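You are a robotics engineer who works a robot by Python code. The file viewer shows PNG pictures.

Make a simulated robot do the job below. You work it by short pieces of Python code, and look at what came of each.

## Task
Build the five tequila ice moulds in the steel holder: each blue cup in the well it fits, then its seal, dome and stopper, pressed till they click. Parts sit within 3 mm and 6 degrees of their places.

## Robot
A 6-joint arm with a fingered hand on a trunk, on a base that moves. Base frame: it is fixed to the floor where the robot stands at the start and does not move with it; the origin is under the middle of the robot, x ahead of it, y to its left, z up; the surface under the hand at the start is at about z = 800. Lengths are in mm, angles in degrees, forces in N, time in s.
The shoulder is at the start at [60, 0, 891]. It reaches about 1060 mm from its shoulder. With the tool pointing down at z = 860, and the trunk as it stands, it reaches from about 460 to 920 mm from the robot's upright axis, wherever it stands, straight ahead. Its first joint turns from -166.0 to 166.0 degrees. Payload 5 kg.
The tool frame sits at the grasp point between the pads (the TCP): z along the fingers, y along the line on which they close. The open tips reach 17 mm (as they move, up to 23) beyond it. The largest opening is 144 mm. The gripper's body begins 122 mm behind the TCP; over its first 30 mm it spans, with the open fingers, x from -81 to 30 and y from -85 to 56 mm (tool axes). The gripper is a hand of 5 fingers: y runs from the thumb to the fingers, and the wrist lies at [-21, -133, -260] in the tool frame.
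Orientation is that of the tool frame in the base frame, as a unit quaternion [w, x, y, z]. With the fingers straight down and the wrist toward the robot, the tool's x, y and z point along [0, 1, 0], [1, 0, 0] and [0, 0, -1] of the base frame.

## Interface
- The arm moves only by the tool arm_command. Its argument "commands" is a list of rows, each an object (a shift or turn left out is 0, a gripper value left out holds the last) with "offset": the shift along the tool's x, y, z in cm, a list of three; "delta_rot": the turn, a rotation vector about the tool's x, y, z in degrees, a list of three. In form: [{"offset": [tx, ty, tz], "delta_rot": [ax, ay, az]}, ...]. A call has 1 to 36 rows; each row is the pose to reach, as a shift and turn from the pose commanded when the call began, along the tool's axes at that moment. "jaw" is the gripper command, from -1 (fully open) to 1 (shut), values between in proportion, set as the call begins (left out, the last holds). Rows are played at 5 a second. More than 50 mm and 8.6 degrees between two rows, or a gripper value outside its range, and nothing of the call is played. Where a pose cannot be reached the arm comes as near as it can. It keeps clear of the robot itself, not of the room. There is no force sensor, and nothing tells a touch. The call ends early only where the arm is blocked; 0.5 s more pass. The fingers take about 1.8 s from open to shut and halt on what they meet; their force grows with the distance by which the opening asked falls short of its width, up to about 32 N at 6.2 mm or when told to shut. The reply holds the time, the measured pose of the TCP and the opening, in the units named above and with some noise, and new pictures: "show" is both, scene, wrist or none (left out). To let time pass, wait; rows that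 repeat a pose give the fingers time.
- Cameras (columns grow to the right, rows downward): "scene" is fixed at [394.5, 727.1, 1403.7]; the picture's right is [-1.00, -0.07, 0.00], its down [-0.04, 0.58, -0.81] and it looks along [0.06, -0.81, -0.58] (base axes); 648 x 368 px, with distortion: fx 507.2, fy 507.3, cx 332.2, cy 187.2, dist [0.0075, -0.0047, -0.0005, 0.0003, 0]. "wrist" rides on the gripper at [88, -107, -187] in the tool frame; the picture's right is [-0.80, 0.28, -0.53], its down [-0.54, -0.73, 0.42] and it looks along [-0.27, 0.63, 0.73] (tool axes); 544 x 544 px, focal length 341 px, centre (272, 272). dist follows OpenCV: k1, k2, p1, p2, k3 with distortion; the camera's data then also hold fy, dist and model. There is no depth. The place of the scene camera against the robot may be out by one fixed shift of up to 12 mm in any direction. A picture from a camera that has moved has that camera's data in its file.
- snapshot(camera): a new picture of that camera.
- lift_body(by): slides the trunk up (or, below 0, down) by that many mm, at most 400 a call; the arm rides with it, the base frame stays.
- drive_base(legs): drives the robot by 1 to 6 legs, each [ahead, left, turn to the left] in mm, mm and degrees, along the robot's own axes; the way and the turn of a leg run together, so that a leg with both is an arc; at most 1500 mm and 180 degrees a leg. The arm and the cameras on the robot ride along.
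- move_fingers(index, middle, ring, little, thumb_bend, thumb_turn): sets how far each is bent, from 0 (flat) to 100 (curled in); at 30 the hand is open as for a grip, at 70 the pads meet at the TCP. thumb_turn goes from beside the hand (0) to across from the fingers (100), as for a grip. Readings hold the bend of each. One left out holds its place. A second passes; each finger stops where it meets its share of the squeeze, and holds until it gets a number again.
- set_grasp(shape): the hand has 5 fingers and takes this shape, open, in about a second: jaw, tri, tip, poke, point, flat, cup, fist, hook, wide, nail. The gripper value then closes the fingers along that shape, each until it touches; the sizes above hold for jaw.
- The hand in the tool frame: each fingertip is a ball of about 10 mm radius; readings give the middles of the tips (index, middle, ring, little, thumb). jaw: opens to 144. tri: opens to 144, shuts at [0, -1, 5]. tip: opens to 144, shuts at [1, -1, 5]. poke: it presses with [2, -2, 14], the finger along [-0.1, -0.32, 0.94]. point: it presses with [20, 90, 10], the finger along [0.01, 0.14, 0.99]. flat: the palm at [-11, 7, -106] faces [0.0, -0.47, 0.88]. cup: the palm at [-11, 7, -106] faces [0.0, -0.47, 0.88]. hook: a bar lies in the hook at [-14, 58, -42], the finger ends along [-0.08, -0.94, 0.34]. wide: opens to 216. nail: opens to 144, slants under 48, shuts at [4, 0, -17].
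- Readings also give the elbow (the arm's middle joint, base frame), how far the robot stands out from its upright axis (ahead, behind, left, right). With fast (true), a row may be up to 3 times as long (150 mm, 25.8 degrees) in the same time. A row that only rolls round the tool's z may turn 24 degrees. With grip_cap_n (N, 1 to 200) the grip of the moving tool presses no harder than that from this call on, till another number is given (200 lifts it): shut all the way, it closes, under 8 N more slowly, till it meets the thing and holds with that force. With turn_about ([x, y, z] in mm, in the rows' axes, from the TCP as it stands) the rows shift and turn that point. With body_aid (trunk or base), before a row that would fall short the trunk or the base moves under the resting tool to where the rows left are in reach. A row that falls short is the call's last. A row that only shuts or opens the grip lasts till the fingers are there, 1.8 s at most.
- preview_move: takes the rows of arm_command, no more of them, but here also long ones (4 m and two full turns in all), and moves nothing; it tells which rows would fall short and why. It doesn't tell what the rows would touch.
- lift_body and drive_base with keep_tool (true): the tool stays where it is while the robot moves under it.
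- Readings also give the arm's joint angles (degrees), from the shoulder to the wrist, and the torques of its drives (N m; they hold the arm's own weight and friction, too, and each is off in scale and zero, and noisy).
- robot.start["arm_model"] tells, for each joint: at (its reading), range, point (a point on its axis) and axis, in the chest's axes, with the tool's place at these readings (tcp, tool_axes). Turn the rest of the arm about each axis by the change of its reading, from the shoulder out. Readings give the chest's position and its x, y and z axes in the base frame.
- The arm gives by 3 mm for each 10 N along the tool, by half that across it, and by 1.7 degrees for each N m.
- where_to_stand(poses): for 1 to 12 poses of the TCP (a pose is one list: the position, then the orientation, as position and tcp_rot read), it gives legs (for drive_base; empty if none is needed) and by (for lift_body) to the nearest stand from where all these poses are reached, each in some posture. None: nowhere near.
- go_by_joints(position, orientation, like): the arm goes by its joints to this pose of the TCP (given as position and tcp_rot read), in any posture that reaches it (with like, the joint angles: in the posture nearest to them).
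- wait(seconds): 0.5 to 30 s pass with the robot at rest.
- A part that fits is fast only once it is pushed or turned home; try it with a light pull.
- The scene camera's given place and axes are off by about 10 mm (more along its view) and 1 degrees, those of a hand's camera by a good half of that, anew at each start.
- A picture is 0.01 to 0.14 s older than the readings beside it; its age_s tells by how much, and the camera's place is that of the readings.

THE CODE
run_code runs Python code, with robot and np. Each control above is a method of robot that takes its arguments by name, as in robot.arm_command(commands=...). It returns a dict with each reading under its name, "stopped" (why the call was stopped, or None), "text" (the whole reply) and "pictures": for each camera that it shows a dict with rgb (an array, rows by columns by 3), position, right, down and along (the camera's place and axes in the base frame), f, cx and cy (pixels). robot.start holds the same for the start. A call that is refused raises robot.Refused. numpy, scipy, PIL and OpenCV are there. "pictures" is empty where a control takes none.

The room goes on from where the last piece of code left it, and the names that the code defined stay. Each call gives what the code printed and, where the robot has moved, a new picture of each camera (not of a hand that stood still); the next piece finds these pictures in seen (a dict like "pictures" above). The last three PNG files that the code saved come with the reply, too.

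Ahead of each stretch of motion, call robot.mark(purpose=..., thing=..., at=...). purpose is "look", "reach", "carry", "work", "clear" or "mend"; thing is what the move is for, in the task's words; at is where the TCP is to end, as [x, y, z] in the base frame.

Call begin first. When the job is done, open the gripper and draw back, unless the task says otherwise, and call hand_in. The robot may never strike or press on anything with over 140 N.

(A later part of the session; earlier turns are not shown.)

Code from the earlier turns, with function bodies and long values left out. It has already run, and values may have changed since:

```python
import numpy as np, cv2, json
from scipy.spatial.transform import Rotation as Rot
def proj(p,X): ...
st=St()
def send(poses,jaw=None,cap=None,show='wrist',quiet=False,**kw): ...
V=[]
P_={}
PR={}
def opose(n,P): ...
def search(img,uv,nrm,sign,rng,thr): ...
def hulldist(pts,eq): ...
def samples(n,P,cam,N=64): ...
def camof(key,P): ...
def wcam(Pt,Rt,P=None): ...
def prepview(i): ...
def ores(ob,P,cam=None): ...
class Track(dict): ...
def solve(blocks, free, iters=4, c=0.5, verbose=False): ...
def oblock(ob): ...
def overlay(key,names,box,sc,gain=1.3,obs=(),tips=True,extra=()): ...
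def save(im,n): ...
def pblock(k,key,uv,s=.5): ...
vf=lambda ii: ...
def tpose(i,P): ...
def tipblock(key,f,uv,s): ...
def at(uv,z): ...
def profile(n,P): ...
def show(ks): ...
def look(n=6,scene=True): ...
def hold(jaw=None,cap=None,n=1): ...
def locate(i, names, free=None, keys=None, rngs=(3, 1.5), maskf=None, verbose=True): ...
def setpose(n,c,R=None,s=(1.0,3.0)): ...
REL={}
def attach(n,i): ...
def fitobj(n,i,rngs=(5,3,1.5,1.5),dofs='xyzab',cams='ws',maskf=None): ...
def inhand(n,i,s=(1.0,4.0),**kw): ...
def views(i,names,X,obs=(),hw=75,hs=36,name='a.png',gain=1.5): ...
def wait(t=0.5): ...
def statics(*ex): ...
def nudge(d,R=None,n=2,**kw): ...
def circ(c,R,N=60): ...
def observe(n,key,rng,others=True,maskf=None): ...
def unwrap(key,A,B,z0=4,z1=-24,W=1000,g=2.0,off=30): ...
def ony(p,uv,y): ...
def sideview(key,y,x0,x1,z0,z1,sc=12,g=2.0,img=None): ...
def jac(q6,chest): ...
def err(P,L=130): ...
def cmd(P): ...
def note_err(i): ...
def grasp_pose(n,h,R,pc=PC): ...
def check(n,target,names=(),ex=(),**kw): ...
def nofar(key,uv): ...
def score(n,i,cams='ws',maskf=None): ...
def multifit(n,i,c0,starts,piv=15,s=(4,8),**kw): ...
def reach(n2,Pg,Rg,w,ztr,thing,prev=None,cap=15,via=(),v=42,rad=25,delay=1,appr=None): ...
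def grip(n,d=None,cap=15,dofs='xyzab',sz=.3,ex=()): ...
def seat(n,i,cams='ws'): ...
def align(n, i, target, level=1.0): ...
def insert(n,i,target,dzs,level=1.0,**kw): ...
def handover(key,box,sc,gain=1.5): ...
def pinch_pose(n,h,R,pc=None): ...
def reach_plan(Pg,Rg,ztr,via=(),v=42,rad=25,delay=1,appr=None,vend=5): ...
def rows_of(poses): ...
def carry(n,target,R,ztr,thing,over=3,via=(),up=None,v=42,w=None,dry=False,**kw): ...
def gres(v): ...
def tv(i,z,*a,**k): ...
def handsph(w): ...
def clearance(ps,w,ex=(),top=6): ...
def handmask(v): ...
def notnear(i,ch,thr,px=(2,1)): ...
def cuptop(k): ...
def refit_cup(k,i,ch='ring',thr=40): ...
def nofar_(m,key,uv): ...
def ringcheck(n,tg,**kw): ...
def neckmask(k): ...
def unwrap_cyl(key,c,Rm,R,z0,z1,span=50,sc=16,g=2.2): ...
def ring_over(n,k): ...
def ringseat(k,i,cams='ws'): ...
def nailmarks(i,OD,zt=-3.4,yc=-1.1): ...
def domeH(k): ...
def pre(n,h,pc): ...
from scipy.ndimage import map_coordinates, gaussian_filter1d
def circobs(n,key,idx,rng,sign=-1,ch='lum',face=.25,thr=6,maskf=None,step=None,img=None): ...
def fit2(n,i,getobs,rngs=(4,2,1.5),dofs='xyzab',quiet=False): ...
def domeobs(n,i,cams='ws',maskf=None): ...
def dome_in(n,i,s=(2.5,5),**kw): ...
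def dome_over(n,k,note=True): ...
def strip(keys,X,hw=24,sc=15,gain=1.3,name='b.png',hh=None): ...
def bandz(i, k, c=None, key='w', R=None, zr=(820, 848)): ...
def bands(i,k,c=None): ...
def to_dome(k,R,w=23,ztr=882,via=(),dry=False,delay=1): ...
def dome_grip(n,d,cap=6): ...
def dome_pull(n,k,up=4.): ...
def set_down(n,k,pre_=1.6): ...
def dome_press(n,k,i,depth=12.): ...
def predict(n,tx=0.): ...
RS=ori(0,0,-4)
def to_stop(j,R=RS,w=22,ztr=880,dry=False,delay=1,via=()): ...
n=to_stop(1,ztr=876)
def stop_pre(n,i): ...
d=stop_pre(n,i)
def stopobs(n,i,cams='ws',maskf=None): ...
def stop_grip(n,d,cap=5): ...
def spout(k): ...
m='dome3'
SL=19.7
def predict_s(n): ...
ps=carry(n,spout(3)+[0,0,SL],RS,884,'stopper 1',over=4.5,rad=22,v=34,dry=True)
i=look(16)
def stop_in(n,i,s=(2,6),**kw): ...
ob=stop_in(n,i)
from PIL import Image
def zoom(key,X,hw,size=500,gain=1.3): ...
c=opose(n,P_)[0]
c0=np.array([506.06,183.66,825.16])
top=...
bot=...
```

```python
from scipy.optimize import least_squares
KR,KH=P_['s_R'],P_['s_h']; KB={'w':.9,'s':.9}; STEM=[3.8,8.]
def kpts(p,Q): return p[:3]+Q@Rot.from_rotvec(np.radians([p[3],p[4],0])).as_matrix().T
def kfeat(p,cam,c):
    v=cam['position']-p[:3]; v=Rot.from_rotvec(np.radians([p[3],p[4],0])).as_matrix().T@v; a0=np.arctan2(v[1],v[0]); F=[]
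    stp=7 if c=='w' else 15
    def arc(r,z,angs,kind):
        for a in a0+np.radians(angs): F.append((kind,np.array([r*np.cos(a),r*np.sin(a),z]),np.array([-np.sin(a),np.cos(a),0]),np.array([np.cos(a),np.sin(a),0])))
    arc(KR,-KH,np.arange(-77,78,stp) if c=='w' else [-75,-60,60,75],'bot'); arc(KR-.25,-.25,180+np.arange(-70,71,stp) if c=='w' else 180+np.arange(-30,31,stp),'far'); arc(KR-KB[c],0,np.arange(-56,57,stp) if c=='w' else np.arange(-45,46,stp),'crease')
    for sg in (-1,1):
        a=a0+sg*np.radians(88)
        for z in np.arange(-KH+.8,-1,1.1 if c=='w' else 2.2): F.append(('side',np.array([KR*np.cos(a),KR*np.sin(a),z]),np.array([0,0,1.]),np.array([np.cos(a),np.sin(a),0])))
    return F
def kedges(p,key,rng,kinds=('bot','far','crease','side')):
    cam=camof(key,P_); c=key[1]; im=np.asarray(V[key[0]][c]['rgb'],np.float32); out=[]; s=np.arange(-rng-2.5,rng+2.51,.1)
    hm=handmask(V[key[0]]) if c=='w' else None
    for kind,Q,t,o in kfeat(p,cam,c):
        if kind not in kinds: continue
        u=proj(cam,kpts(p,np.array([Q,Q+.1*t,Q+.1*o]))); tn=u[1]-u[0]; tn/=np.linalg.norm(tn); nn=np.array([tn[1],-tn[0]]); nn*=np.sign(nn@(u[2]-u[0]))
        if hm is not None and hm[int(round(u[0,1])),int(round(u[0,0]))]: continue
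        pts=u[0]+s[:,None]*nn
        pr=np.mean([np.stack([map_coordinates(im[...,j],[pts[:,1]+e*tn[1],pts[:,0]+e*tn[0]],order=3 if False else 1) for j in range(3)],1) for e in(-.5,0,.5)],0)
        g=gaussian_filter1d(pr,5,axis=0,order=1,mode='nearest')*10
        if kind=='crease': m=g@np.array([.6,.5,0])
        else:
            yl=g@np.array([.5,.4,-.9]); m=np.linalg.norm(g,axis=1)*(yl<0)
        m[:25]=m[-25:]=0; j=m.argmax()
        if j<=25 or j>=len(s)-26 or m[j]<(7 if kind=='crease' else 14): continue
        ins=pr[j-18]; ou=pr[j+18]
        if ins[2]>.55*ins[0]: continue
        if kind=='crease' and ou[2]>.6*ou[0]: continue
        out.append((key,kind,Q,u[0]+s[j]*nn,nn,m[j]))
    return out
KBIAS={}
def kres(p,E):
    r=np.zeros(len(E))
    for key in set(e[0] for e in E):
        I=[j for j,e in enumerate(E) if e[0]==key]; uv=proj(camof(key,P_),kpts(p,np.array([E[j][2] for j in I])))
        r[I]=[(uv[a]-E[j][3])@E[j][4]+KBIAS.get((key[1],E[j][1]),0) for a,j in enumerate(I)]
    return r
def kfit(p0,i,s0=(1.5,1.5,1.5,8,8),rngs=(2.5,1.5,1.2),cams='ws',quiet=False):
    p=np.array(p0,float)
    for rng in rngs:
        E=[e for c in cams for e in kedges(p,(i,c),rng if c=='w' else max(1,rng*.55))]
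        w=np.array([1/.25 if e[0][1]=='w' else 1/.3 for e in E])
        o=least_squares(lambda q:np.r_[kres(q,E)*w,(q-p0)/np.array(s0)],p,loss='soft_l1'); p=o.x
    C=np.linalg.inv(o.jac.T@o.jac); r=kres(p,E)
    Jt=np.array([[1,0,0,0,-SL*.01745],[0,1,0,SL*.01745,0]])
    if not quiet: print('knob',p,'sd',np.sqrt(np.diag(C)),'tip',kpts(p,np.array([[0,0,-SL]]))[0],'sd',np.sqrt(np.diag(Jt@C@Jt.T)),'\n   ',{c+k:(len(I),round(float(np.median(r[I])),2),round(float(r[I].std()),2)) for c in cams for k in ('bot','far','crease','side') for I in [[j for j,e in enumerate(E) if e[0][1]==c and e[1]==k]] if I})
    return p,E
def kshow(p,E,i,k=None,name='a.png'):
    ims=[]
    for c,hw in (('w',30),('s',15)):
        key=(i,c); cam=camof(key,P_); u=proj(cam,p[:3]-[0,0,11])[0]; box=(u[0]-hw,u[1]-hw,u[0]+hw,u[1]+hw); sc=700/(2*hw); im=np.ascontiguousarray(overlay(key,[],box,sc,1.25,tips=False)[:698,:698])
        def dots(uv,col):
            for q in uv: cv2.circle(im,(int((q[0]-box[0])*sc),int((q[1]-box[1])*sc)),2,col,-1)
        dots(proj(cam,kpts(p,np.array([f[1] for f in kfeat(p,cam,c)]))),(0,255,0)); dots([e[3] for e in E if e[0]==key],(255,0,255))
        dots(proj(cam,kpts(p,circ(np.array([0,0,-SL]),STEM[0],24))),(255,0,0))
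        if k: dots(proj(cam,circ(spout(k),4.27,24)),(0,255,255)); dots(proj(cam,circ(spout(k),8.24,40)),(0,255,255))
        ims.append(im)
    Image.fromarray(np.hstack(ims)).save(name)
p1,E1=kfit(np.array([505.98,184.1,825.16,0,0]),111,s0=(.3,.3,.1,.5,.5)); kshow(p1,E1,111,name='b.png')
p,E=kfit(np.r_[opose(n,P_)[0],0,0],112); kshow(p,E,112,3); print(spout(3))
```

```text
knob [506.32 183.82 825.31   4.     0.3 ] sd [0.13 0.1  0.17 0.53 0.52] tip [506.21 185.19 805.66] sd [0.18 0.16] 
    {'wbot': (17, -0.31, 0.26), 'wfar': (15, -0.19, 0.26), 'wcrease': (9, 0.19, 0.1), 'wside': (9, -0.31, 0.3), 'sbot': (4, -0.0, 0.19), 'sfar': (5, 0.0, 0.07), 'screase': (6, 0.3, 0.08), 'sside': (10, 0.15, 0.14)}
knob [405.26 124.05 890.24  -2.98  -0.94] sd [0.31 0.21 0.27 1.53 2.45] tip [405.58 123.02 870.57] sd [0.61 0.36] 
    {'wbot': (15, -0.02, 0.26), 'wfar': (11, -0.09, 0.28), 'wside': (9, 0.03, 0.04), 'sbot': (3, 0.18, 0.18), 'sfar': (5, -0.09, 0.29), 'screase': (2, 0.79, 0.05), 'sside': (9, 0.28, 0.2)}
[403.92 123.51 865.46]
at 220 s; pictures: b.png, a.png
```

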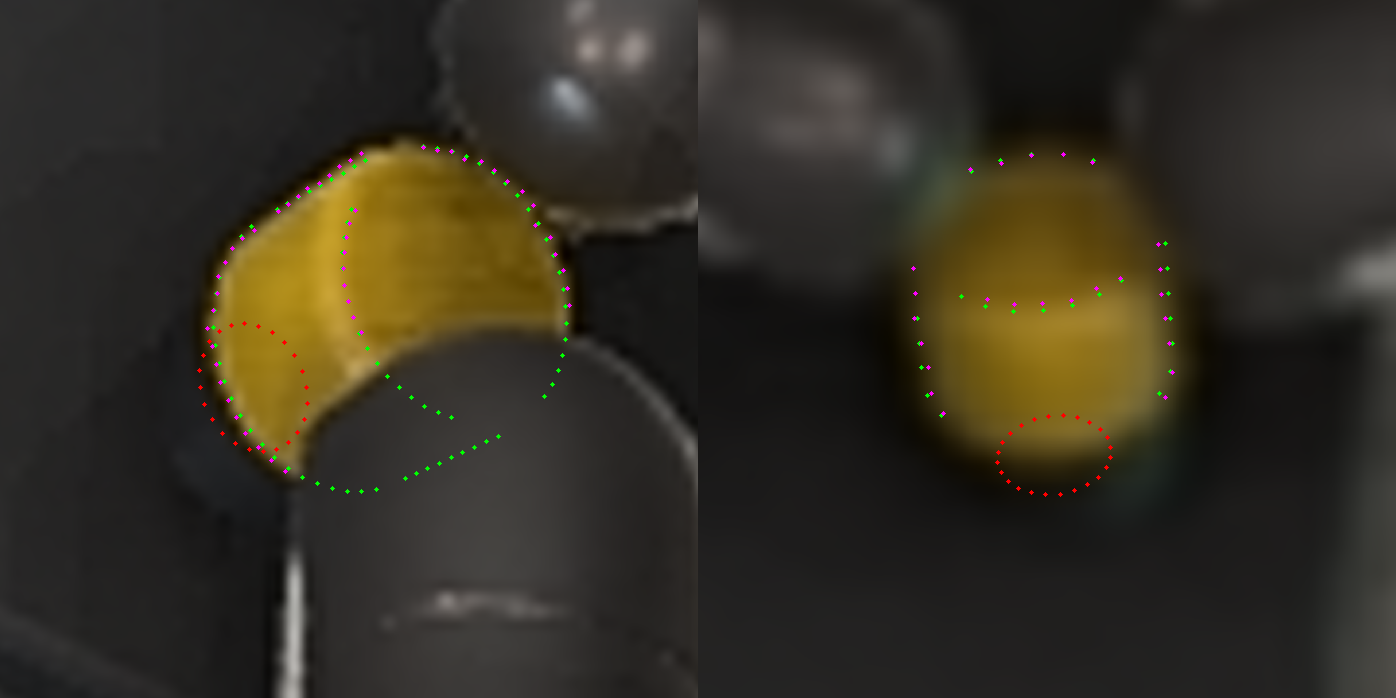

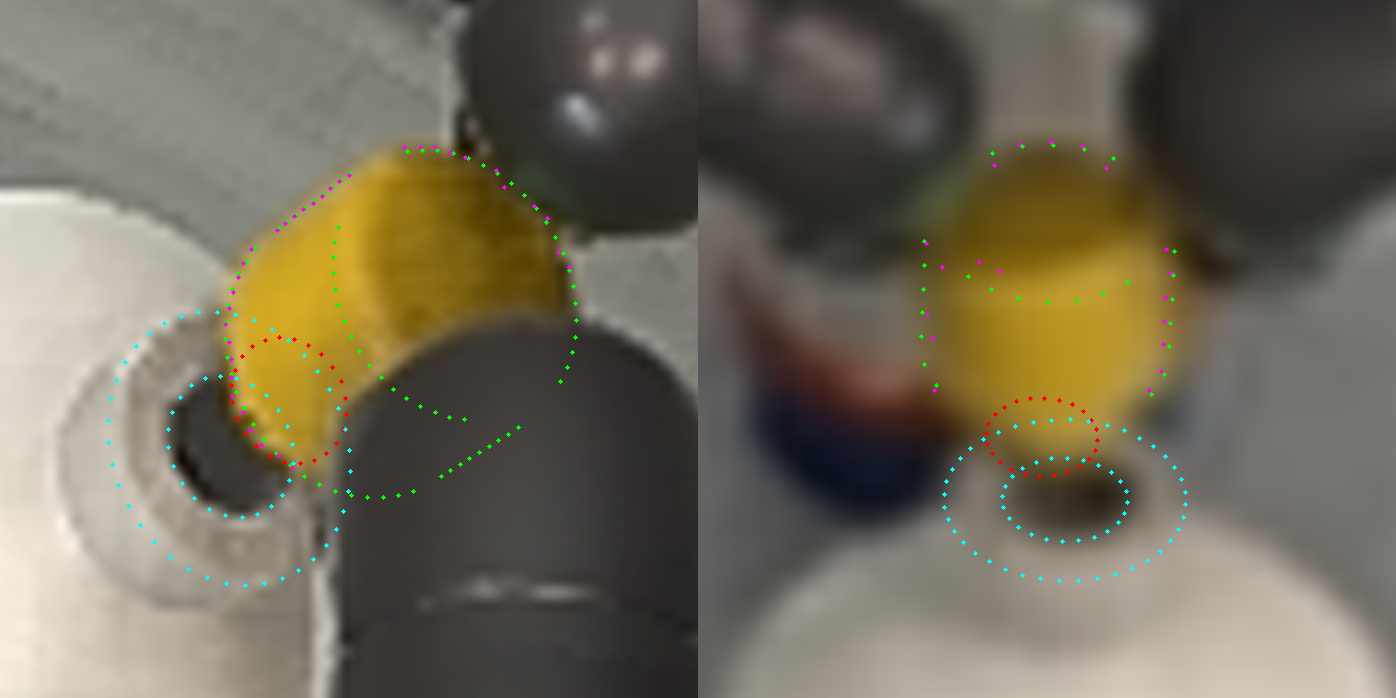

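```python
p0,E0=kfit(np.array([506.06,183.66,825.16,0,0]),110,s0=(.05,.05,.05,.05,.05))
p1,E1=kfit(np.array([505.98,184.1,825.16,0,0]),111,s0=(1,1,.3,8,8)); kshow(p1,E1,111,name='b.png')
for a,b in ((6,3),(12,6),(10,0)):
    p,E=kfit(np.r_[405.5,123.3,890.,a,b],112,s0=(2,2,2,15,15),rngs=(3.5,2.5,1.5,1.2))
kshow(p,E,112,3); print(spout(3))
```

```text
knob [506.17 183.67 825.49   0.01  -0.  ] sd [0.08 0.05 0.12 0.05 0.05] tip [506.17 183.68 805.79] sd [0.09 0.05] 
    {'wbot': (16, -0.24, 0.14), 'wfar': (21, -0.19, 0.16), 'wcrease': (3, 1.09, 0.12), 'wside': (9, -0.17, 0.07), 'sbot': (4, -0.08, 0.12), 'sfar': (5, -0.05, 0.05), 'screase': (1, 0.94, 0.0), 'sside': (10, 0.1, 0.08)}
knob [506.25 183.91 825.53   4.29   1.02] sd [0.17 0.12 0.23 0.58 0.89] tip [505.9  185.38 805.89] sd [0.27 0.18] 
    {'wbot': (16, -0.18, 0.27), 'wfar': (15, -0.26, 0.29), 'wcrease': (10, 0.09, 0.17), 'wside': (9, -0.29, 0.27), 'sbot': (4, -0.01, 0.11), 'sfar': (5, 0.02, 0.07), 'screase': (6, 0.19, 0.1), 'sside': (10, 0.2, 0.18)}
knob [406.07 123.09 890.42   5.29   7.28] sd [0.16 0.14 0.22 0.67 0.95] tip [403.57 124.9  870.96] sd [0.29 0.18] 
    {'wbot': (15, -0.15, 0.4), 'wfar': (11, -0.1, 0.26), 'wcrease': (9, 0.12, 0.23), 'wside': (8, -0.17, 0.22), 'sbot': (4, 0.03, 0.36), 'sfar': (5, -0.17, 0.29), 'screase': (7, 0.27, 0.09), 'sside': (9, 0.06, 0.28)}
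knob [406.05 123.09 890.42   5.35   7.19] sd [0.16 0.14 0.22 0.67 1.  ] tip [403.58 124.93 870.96] sd [0.31 0.18] 
    {'wbot': (16, -0.18, 0.44), 'wfar': (11, -0.11, 0.26), 'wcrease': (9, 0.13, 0.24), 'wside': (8, -0.17, 0.22), 'sbot': (4, 0.03, 0.37), 'sfar': (5, -0.15, 0.3), 'screase': (7, 0.29, 0.1), 'sside': (9, 0.1, 0.26)}
knob [406.05 123.08 890.4    5.38   7.17] sd [0.16 0.14 0.22 0.63 0.99] tip [403.59 124.92 870.94] sd [0.31 0.18] 
    {'wbot': (16, -0.19, 0.44), 'wfar': (11, -0.1, 0.26), 'wcrease': (9, 0.14, 0.21), 'wside': (8, -0.17, 0.23), 'sbot': (4, -0.01, 0.38), 'sfar': (5, -0.17, 0.29), 'screase': (7, 0.24, 0.1), 'sside': (9, 0.06, 0.26)}
[403.92 123.51 865.46]
at 220 s; pictures: b.png, a.png
```

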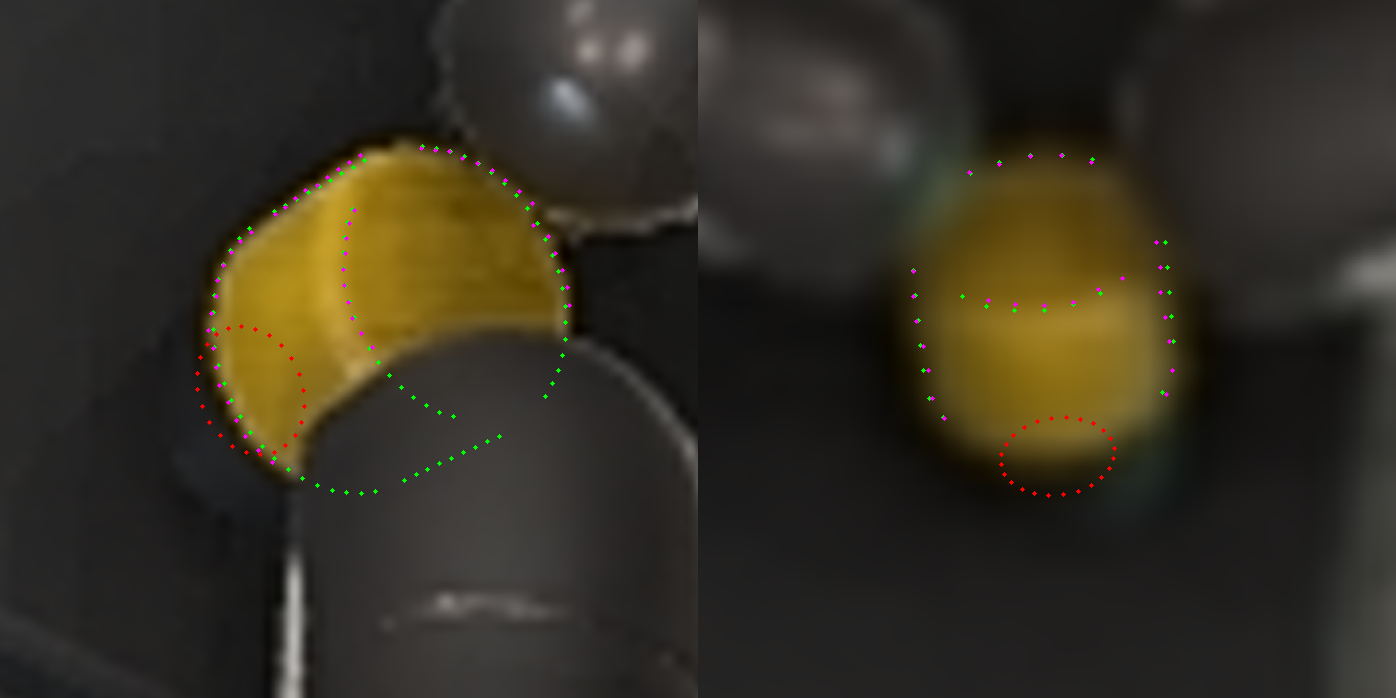

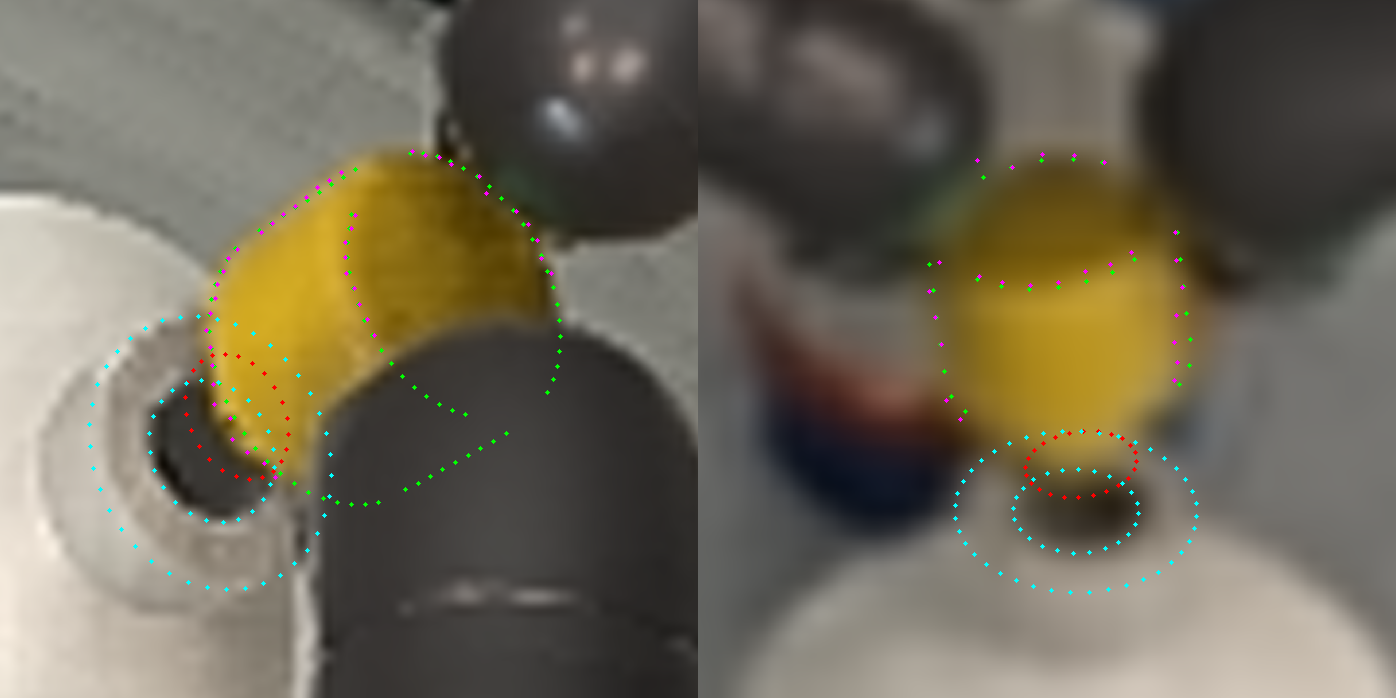

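```python
KBIAS={('w','bot'):.2,('w','far'):.2,('w','side'):.2,('s','side'):-.1}
for kb in (1.3,1.6,1.9):
    KB={'w':kb,'s':kb+.3}; print('bevel',kb)
    p0,E0=kfit(np.array([506.06,183.66,825.3,0,0]),110,s0=(1,1,.3,8,8))
    p1,E1=kfit(np.array([505.98,184.1,825.3,0,0]),111,s0=(1,1,.3,8,8))
    p,E=kfit(np.r_[405.8,123.3,890.,4,5],112,s0=(2,2,2,15,15),rngs=(2.5,1.5,1.2))
```

```text
bevel 1.3
knob [506.23 183.4  825.58   2.34   1.76] sd [0.15 0.1  0.19 0.51 0.83] tip [505.62 184.2  805.91] sd [0.24 0.16] 
    {'wbot': (16, -0.05, 0.15), 'wfar': (21, 0.0, 0.12), 'wcrease': (9, 0.07, 0.2), 'wside': (9, -0.1, 0.1), 'sbot': (4, -0.06, 0.05), 'sfar': (5, 0.0, 0.04), 'screase': (3, 0.39, 0.09), 'sside': (10, 0.05, 0.05)}
knob [506.32 183.99 825.25   1.94   0.77] sd [0.14 0.1  0.18 0.5  0.83] tip [506.06 184.66 805.56] sd [0.24 0.16] 
    {'wbot': (16, -0.05, 0.15), 'wfar': (15, -0.1, 0.25), 'wcrease': (9, 0.09, 0.12), 'wside': (9, -0.2, 0.15), 'sbot': (4, 0.0, 0.11), 'sfar': (5, -0.0, 0.07), 'screase': (6, 0.15, 0.08), 'sside': (10, 0.1, 0.15)}
knob [406.17 123.15 890.12   3.19   7.94] sd [0.15 0.12 0.22 0.56 0.77] tip [403.45 124.25 870.64] sd [0.26 0.17] 
    {'wbot': (15, 0.01, 0.35), 'wfar': (13, 0.09, 0.17), 'wcrease': (9, 0.0, 0.19), 'wside': (9, -0.1, 0.09), 'sbot': (4, 0.05, 0.36), 'sfar': (5, -0.19, 0.23), 'screase': (7, 0.2, 0.07), 'sside': (9, -0.02, 0.3)}
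bevel 1.6
knob [506.16 183.52 825.54   1.18   0.88] sd [0.15 0.1  0.19 0.5  0.82] tip [505.85 183.93 805.85] sd [0.24 0.16] 
    {'wbot': (16, -0.0, 0.13), 'wfar': (21, 0.0, 0.12), 'wcrease': (9, -0.08, 0.19), 'wside': (9, -0.09, 0.06), 'sbot': (4, -0.05, 0.05), 'sfar': (5, -0.0, 0.04), 'screase': (3, 0.41, 0.1), 'sside': (10, 0.09, 0.05)}
knob [506.25 184.18 825.29   0.55   0.24] sd [0.14 0.1  0.18 0.47 0.72] tip [506.17 184.37 805.6 ] sd [0.22 0.15] 
    {'wbot': (16, -0.08, 0.16), 'wfar': (16, -0.11, 0.25), 'wcrease': (10, 0.02, 0.1), 'wside': (9, -0.09, 0.09), 'sbot': (4, -0.05, 0.17), 'sfar': (5, 0.0, 0.08), 'screase': (6, 0.15, 0.08), 'sside': (10, 0.1, 0.14)}
knob [406.13 123.31 890.13   1.91   7.35] sd [0.15 0.12 0.21 0.56 0.76] tip [403.61 123.96 870.6 ] sd [0.25 0.17] 
    {'wbot': (15, -0.01, 0.33), 'wfar': (12, 0.06, 0.12), 'wcrease': (9, 0.08, 0.17), 'wside': (9, -0.08, 0.07), 'sbot': (4, 0.04, 0.36), 'sfar': (5, -0.18, 0.23), 'screase': (7, 0.2, 0.07), 'sside': (9, -0.02, 0.3)}
bevel 1.9
knob [505.99 183.65 825.59   0.17  -0.47] sd [0.14 0.1  0.2  0.51 0.71] tip [506.16 183.71 805.89] sd [0.21 0.16] 
    {'wbot': (16, -0.04, 0.1), 'wfar': (21, -0.0, 0.13), 'wcrease': (10, -0.05, 0.16), 'wside': (9, 0.0, 0.07), 'sbot': (4, -0.05, 0.05), 'sfar': (5, -0.0, 0.04), 'screase': (3, 0.4, 0.05), 'sside': (10, 0.0, 0.08)}
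knob [506.12 184.36 825.35  -0.79  -0.87] sd [0.14 0.1  0.18 0.48 0.72] tip [506.42 184.09 805.65] sd [0.22 0.15] 
    {'wbot': (16, -0.11, 0.12), 'wfar': (16, -0.07, 0.29), 'wcrease': (10, -0.01, 0.09), 'wside': (9, -0.0, 0.05), 'sbot': (4, -0.06, 0.18), 'sfar': (5, 0.12, 0.08), 'screase': (6, 0.14, 0.04), 'sside': (10, 0.05, 0.15)}
knob [406.08 123.43 890.08   0.68   6.46] sd [0.14 0.11 0.21 0.57 0.8 ] tip [403.86 123.66 870.5 ] sd [0.25 0.17] 
    {'wbot': (15, 0.08, 0.32), 'wfar': (13, 0.01, 0.21), 'wcrease': (9, -0.07, 0.18), 'wside': (9, -0.05, 0.05), 'sbot': (4, 0.09, 0.29), 'sfar': (5, -0.19, 0.23), 'screase': (7, 0.22, 0.09), 'sside': (9, -0.0, 0.27)}
at 220 s; pictures: none, as the robot has not moved
```

```python
KB={'w':1.75,'s':2.3}
def stop_fit(n,i,k=None,p0=None,s0=(2,2,2,10,10),rngs=(3,2,1.5,1.2)):
    Pt,Rt=tpose(i,P_)
    if p0 is None:
        setpose(n,Pt+Rt@REL[n][0],Rt@REL[n][1],(1,3)); p0=np.r_[opose(n,P_)[0],P_[n+'.a'],P_[n+'.b']]
    p,E=kfit(p0,i,s0=s0,rngs=rngs)
    setpose(n,p[:3],Rot.from_rotvec(np.radians([p[3],p[4],0])).as_matrix(),(.3,1)); attach(n,i); kshow(p,E,i,k)
    print('   rel',REL[n][0], '' if k is None else ('tip - spout',kpts(p,np.array([[0,0,-SL]]))[0]-spout(k),'knob foot - spout',kpts(p,np.array([[0,0,-KH]]))[0]-spout(k)))
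    return p
def refit_dome(k,i,cams='ws'):
    m='dome%d'%k; c,R=opose(m,P_); setpose(m,c,None,(.7,.4)); PR[m+'.z']=(832.55,.15)
    f=notnear(i,'stop',25,px=(3,2)); return fit2(m,i,domeobs(m,i,cams=cams,maskf=f),rngs=(2,1.5))
refit_dome(3,i); print(spout(3))
p=stop_fit(n,i,3,p0=np.r_[406,123.4,890.,1,6])
P,R=align(n,i,spout(3)+[0,0,SL+2.2],1.0); print(P-st.P, clearance([(P-[0,0,14],R)],8,[n,'dome3']))
robot.mark(purpose='carry',thing='stopper 1',at=[float(x) for x in P])
nudge(P-st.P,R,n=3)
i=look(16); locate(i,statics(n)); refit_dome(3,i); p=stop_fit(n,i,3)
```

```text
dome3 at [404.18 123.54 832.59] tilt [ 0.02 -0.01] sd [0.11 0.13 0.13 0.3  0.26] [('w', 44, -0.0, 0.09), ('w', 23, 0.18, 0.18), ('s', 55, 0.03, 0.14), ('s', 24, -0.1, 0.1)]
[404.17 123.53 865.48]
knob [406.14 123.34 890.04   1.28   6.93] sd [0.14 0.11 0.2  0.57 0.78] tip [403.77 123.78 870.49] sd [0.25 0.17] 
    {'wbot': (15, 0.08, 0.33), 'wfar': (13, 0.01, 0.22), 'wcrease': (9, 0.08, 0.19), 'wside': (9, -0.11, 0.05), 'sbot': (4, 0.1, 0.29), 'sfar': (5, -0.19, 0.23), 'screase': (7, 0.19, 0.07), 'sside': (9, -0.0, 0.28)}
   rel [ 6.42 -0.61 -6.59] ('tip - spout', array([-0.41,  0.25,  5.01]), 'knob foot - spout', array([ 0.61,  0.06, 13.36]))
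[-1.2   0.05 -2.33] {'cup3': (30.3, 0, 9), 'ring3': (35.4, 0, 9), 'dome1': (47.8, 0, 22), 'holder': (51.3, 0, 9), 'ring1': (57.0, 0, 9), 'cup1': (57.9, 0, 9)}
t 220.8 cmd [406.09 118.06 881.63] meas-cmd [ 0.01 -1.26  0.87] rot [ 0.07  0.3  -0.04] w 6.5 stop None 
   tips [3.9, 12.9, -15.3] [3.5, -17.7, -18.3] q [-21.3, -26.6, 0.0, 137.8, -45.0, 32.6, 38.9] tq [-2.11, -7.29, 0.59, -19.78, -1.0, -1.48, -0.22] chest 892.3
view 113 tcp [405.   116.29 881.33] -cmd [-1.1  -1.77 -0.3 ] rot [0.14 0.23 0.02] ['stop2'] med 0.12
dome3 at [404.22 123.47 832.62] tilt [0.01 0.14] sd [0.12 0.13 0.12 0.31 0.28] [('w', 38, 0.03, 0.1), ('w', 28, 0.09, 0.15), ('s', 47, -0.01, 0.14), ('s', 24, -0.15, 0.15)]
knob [402.8  122.52 887.47   1.8   -2.47] sd [0.17 0.11 0.19 0.51 0.76] tip [403.65 123.14 867.79] sd [0.26 0.16] 
    {'wbot': (15, 0.1, 0.19), 'wfar': (14, 0.1, 0.26), 'wcrease': (10, -0.01, 0.16), 'wside': (9, -0.02, 0.09), 'sbot': (4, 0.0, 0.29), 'sfar': (5, -0.2, 0.38), 'screase': (7, 0.1, 0.13), 'sside': (10, 0.3, 0.2)}
   rel [ 6.11 -1.   -6.56] ('tip - spout', array([-0.65, -0.33,  2.28]), 'knob foot - spout', array([-1.01, -0.59, 10.68]))
at 221 s; pictures: scene, wrist, a.png
```

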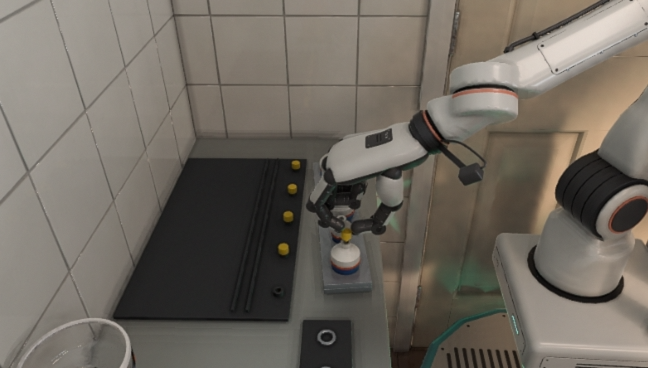

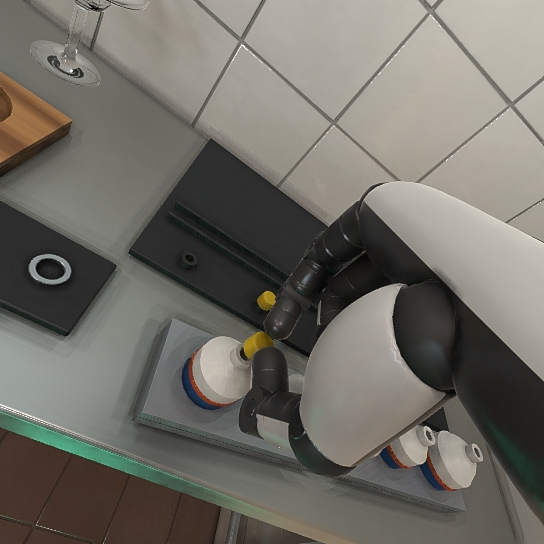

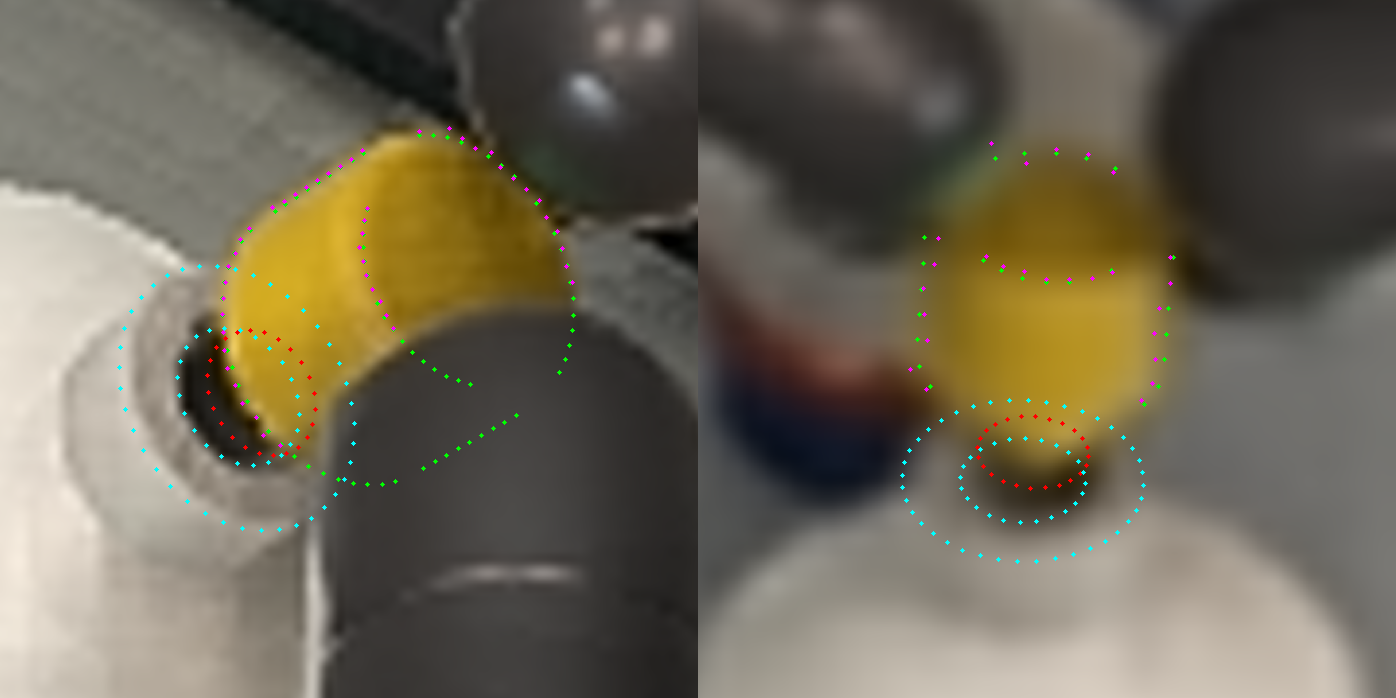

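```python
def stop_feed(n,k,p,foot=4.):
    mid=kpts(p,np.array([[0,0,-16.]]))[0]-spout(k); f=kpts(p,np.array([[0,0,-KH]]))[0][2]-spout(k)[2]
    P0=st.P-[mid[0],mid[1],0]; dz=foot-f
    robot.mark(purpose='carry',thing='stopper %s'%n[-1],at=[float(x) for x in P0+[0,0,dz]])
    z1=min(-.5,9.6-f)
    send([(P0+[0,0,z],st.R) for z in (z1,(z1+dz)/2,dz)])
    i=look(16); locate(i,statics(n)); refit_dome(k,i); return i,stop_fit(n,i,k)
i,p=stop_feed(n,3,p)
```

```text
t 221.7 cmd [406.9  118.5  874.94] meas-cmd [ 0.1  -2.    3.06] rot [ 0.15  0.22 -0.03] w 7.1 stop None 
   tips [3.9, 12.9, -15.3] [3.5, -17.7, -18.3] q [-21.3, -26.1, 0.0, 138.0, -45.6, 31.8, 40.1] tq [-1.96, -4.7, 0.43, -16.95, -0.66, -1.12, -0.27] chest 892.5
view 114 tcp [406.61 117.47 877.06] -cmd [-0.29 -1.03  2.12] rot [0.22 0.19 0.03] ['stop2'] med 0.09
dome3 at [404.3  123.74 832.67] tilt [-0.08  0.11] sd [0.13 0.15 0.13 0.34 0.28] [('w', 28, -0.04, 0.12), ('w', 23, 0.09, 0.11), ('s', 43, -0.08, 0.2), ('s', 23, -0.1, 0.1)]
knob [403.73 123.98 884.5    4.96  -0.58] sd [0.17 0.11 0.19 0.55 0.79] tip [403.93 125.68 864.87] sd [0.25 0.17] 
    {'wbot': (16, 0.21, 0.14), 'wfar': (14, 0.16, 0.21), 'wcrease': (9, -0.01, 0.21), 'wside': (9, -0.09, 0.09), 'sbot': (4, -0.09, 0.04), 'sfar': (5, -0.22, 0.46), 'screase': (7, -0.18, 0.13), 'sside': (9, -0.11, 0.41)}
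   rel [ 6.37 -1.43 -7.97] ('tip - spout', array([-0.43,  1.89, -0.68]), 'knob foot - spout', array([-0.52,  1.17,  7.7 ]))
at 222 s; pictures: scene, wrist, a.png
```

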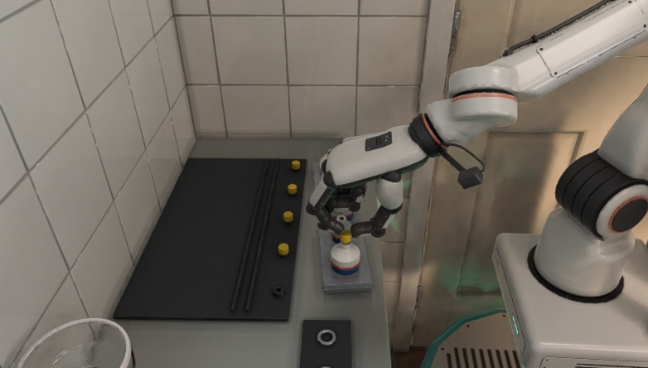

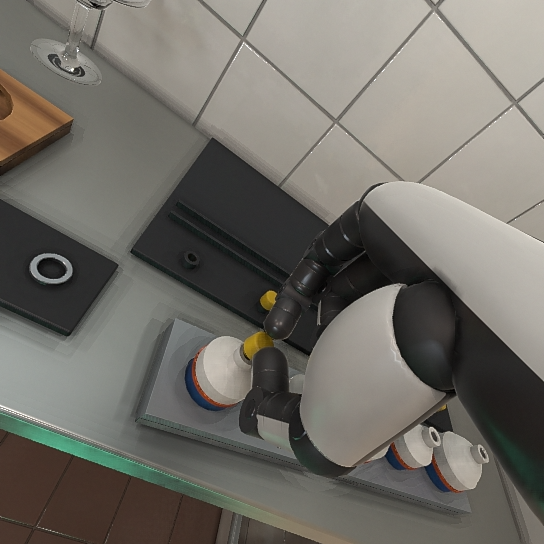

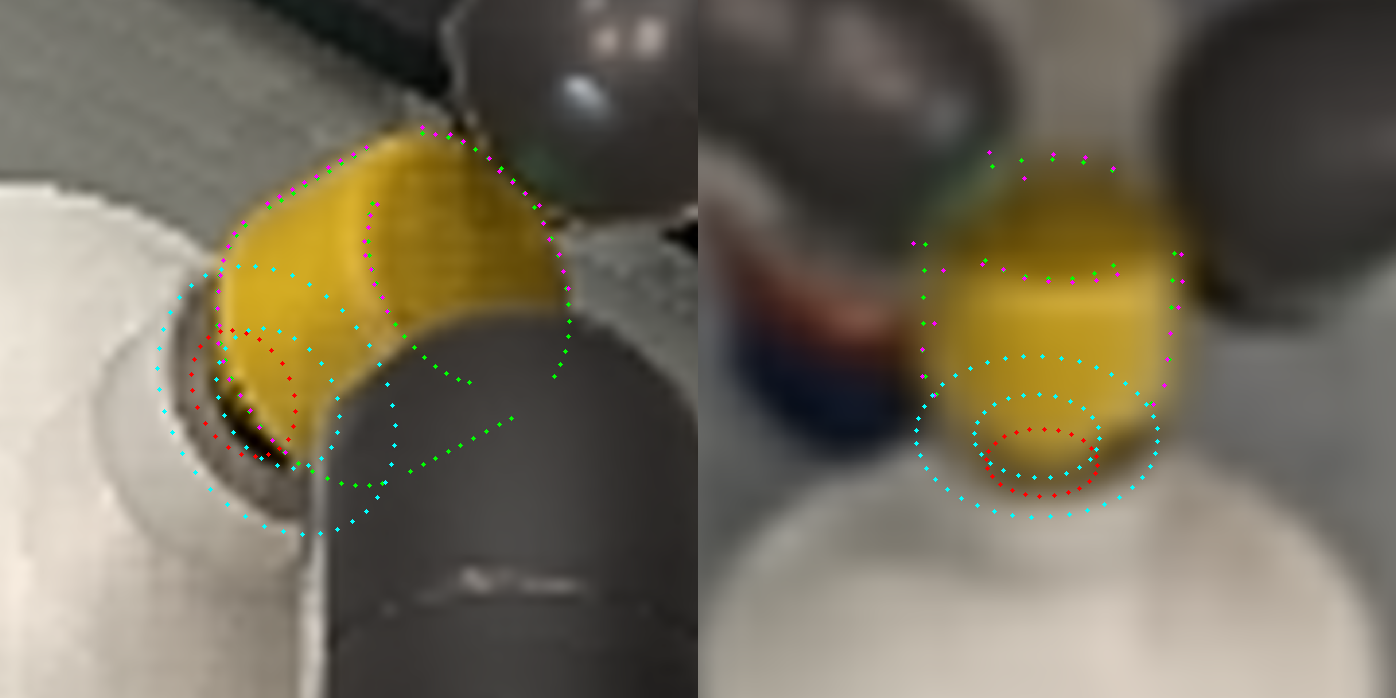

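```python
SL=19.0
robot.mark(purpose='mend',thing='stopper 1',at=[float(x) for x in st.P+[.4,-1.3,4.6]])
send([(st.P+[0,0,3.5],st.R),(st.P+[.4,-1.3,4.6],st.R)])
i=look(16); locate(i,statics(n)); refit_dome(3,i); p=stop_fit(n,i,3)
```

```text
t 222.5 cmd [407.3  117.2  879.54] meas-cmd [-0.    0.1   1.76] rot [0.14 0.22 0.13] w 6.5 stop None 
   tips [3.9, 12.9, -15.3] [3.5, -17.7, -18.3] q [-21.2, -26.2, 0.0, 137.7, -45.0, 32.3, 39.0] tq [-1.85, -7.18, 0.52, -19.63, -0.94, -1.29, -0.31] chest 892.3
view 115 tcp [405.92 117.13 879.99] -cmd [-1.38 -0.07  0.45] rot [0.13 0.26 0.11] ['stop2'] med 0.07
dome3 at [404.03 123.64 832.61] tilt [-0.07 -0.12] sd [0.12 0.13 0.12 0.33 0.28] [('w', 35, -0.08, 0.12), ('w', 28, -0.01, 0.1), ('s', 45, -0.05, 0.08), ('s', 22, -0.01, 0.1)]
knob [403.92 123.   885.82   4.64  -2.  ] sd [0.15 0.11 0.18 0.5  0.71] tip [404.58 124.53 866.89] sd [0.24 0.15] 
    {'wbot': (16, 0.0, 0.22), 'wfar': (12, -0.0, 0.28), 'wcrease': (10, -0.01, 0.13), 'wside': (9, -0.1, 0.08), 'sbot': (4, -0.14, 0.23), 'sfar': (5, 0.19, 0.46), 'screase': (7, -0.2, 0.12), 'sside': (10, 0.05, 0.24)}
   rel [ 5.75 -0.86 -6.22] ('tip - spout', array([0.62, 0.85, 1.39]), 'knob foot - spout', array([0.35, 0.23, 9.07]))
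at 222 s; pictures: scene, wrist, a.png
```

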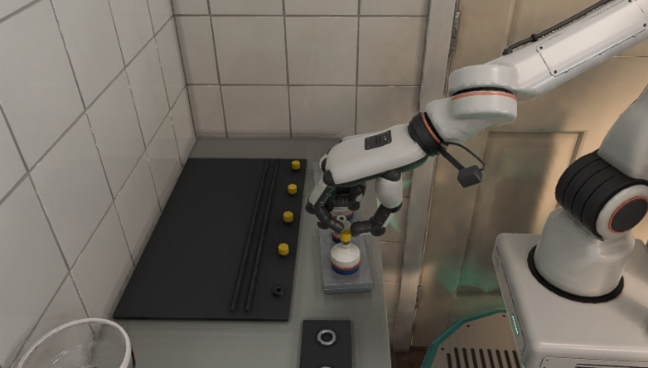

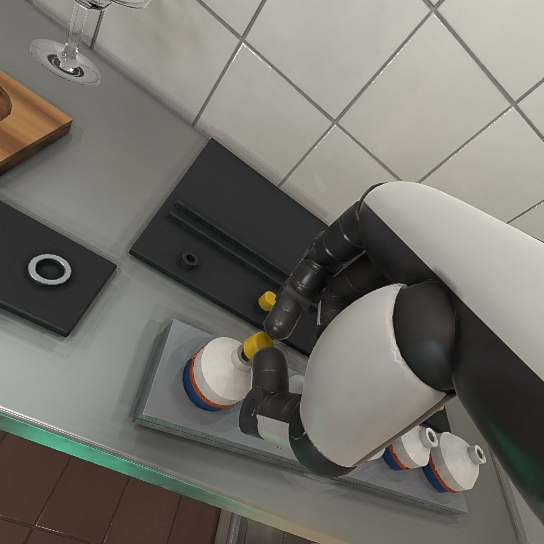

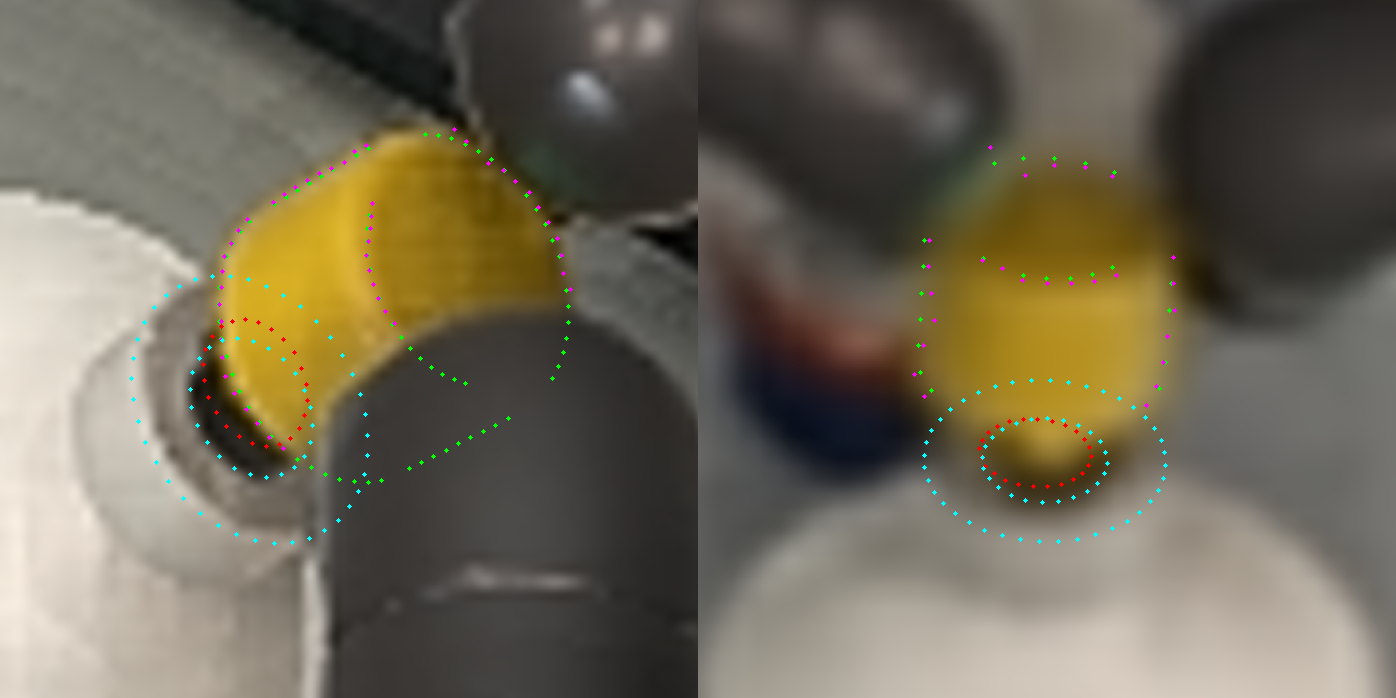

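```python
def zoomg(key,X,hw,size=370,gam=.55):
    u=proj(camof(key,P_),X)[0]; im=overlay(key,[],(u[0]-hw,u[1]-hw,u[0]+hw,u[1]+hw),size/(2*hw),1.,tips=False)[:size-2,:size-2]
    return (255*(im/255.)**gam).astype(np.uint8)
X=spout(3)
Image.fromarray(np.vstack([np.hstack([zoomg((j,'w'),X+[0,0,1],13) for j in (112,113,114,115)]),np.hstack([zoomg((j,'s'),X+[0,0,5],9,gam=.8) for j in (112,113,114,115)])])).save('b.png')
```

```text
at 222 s; pictures: b.png
```

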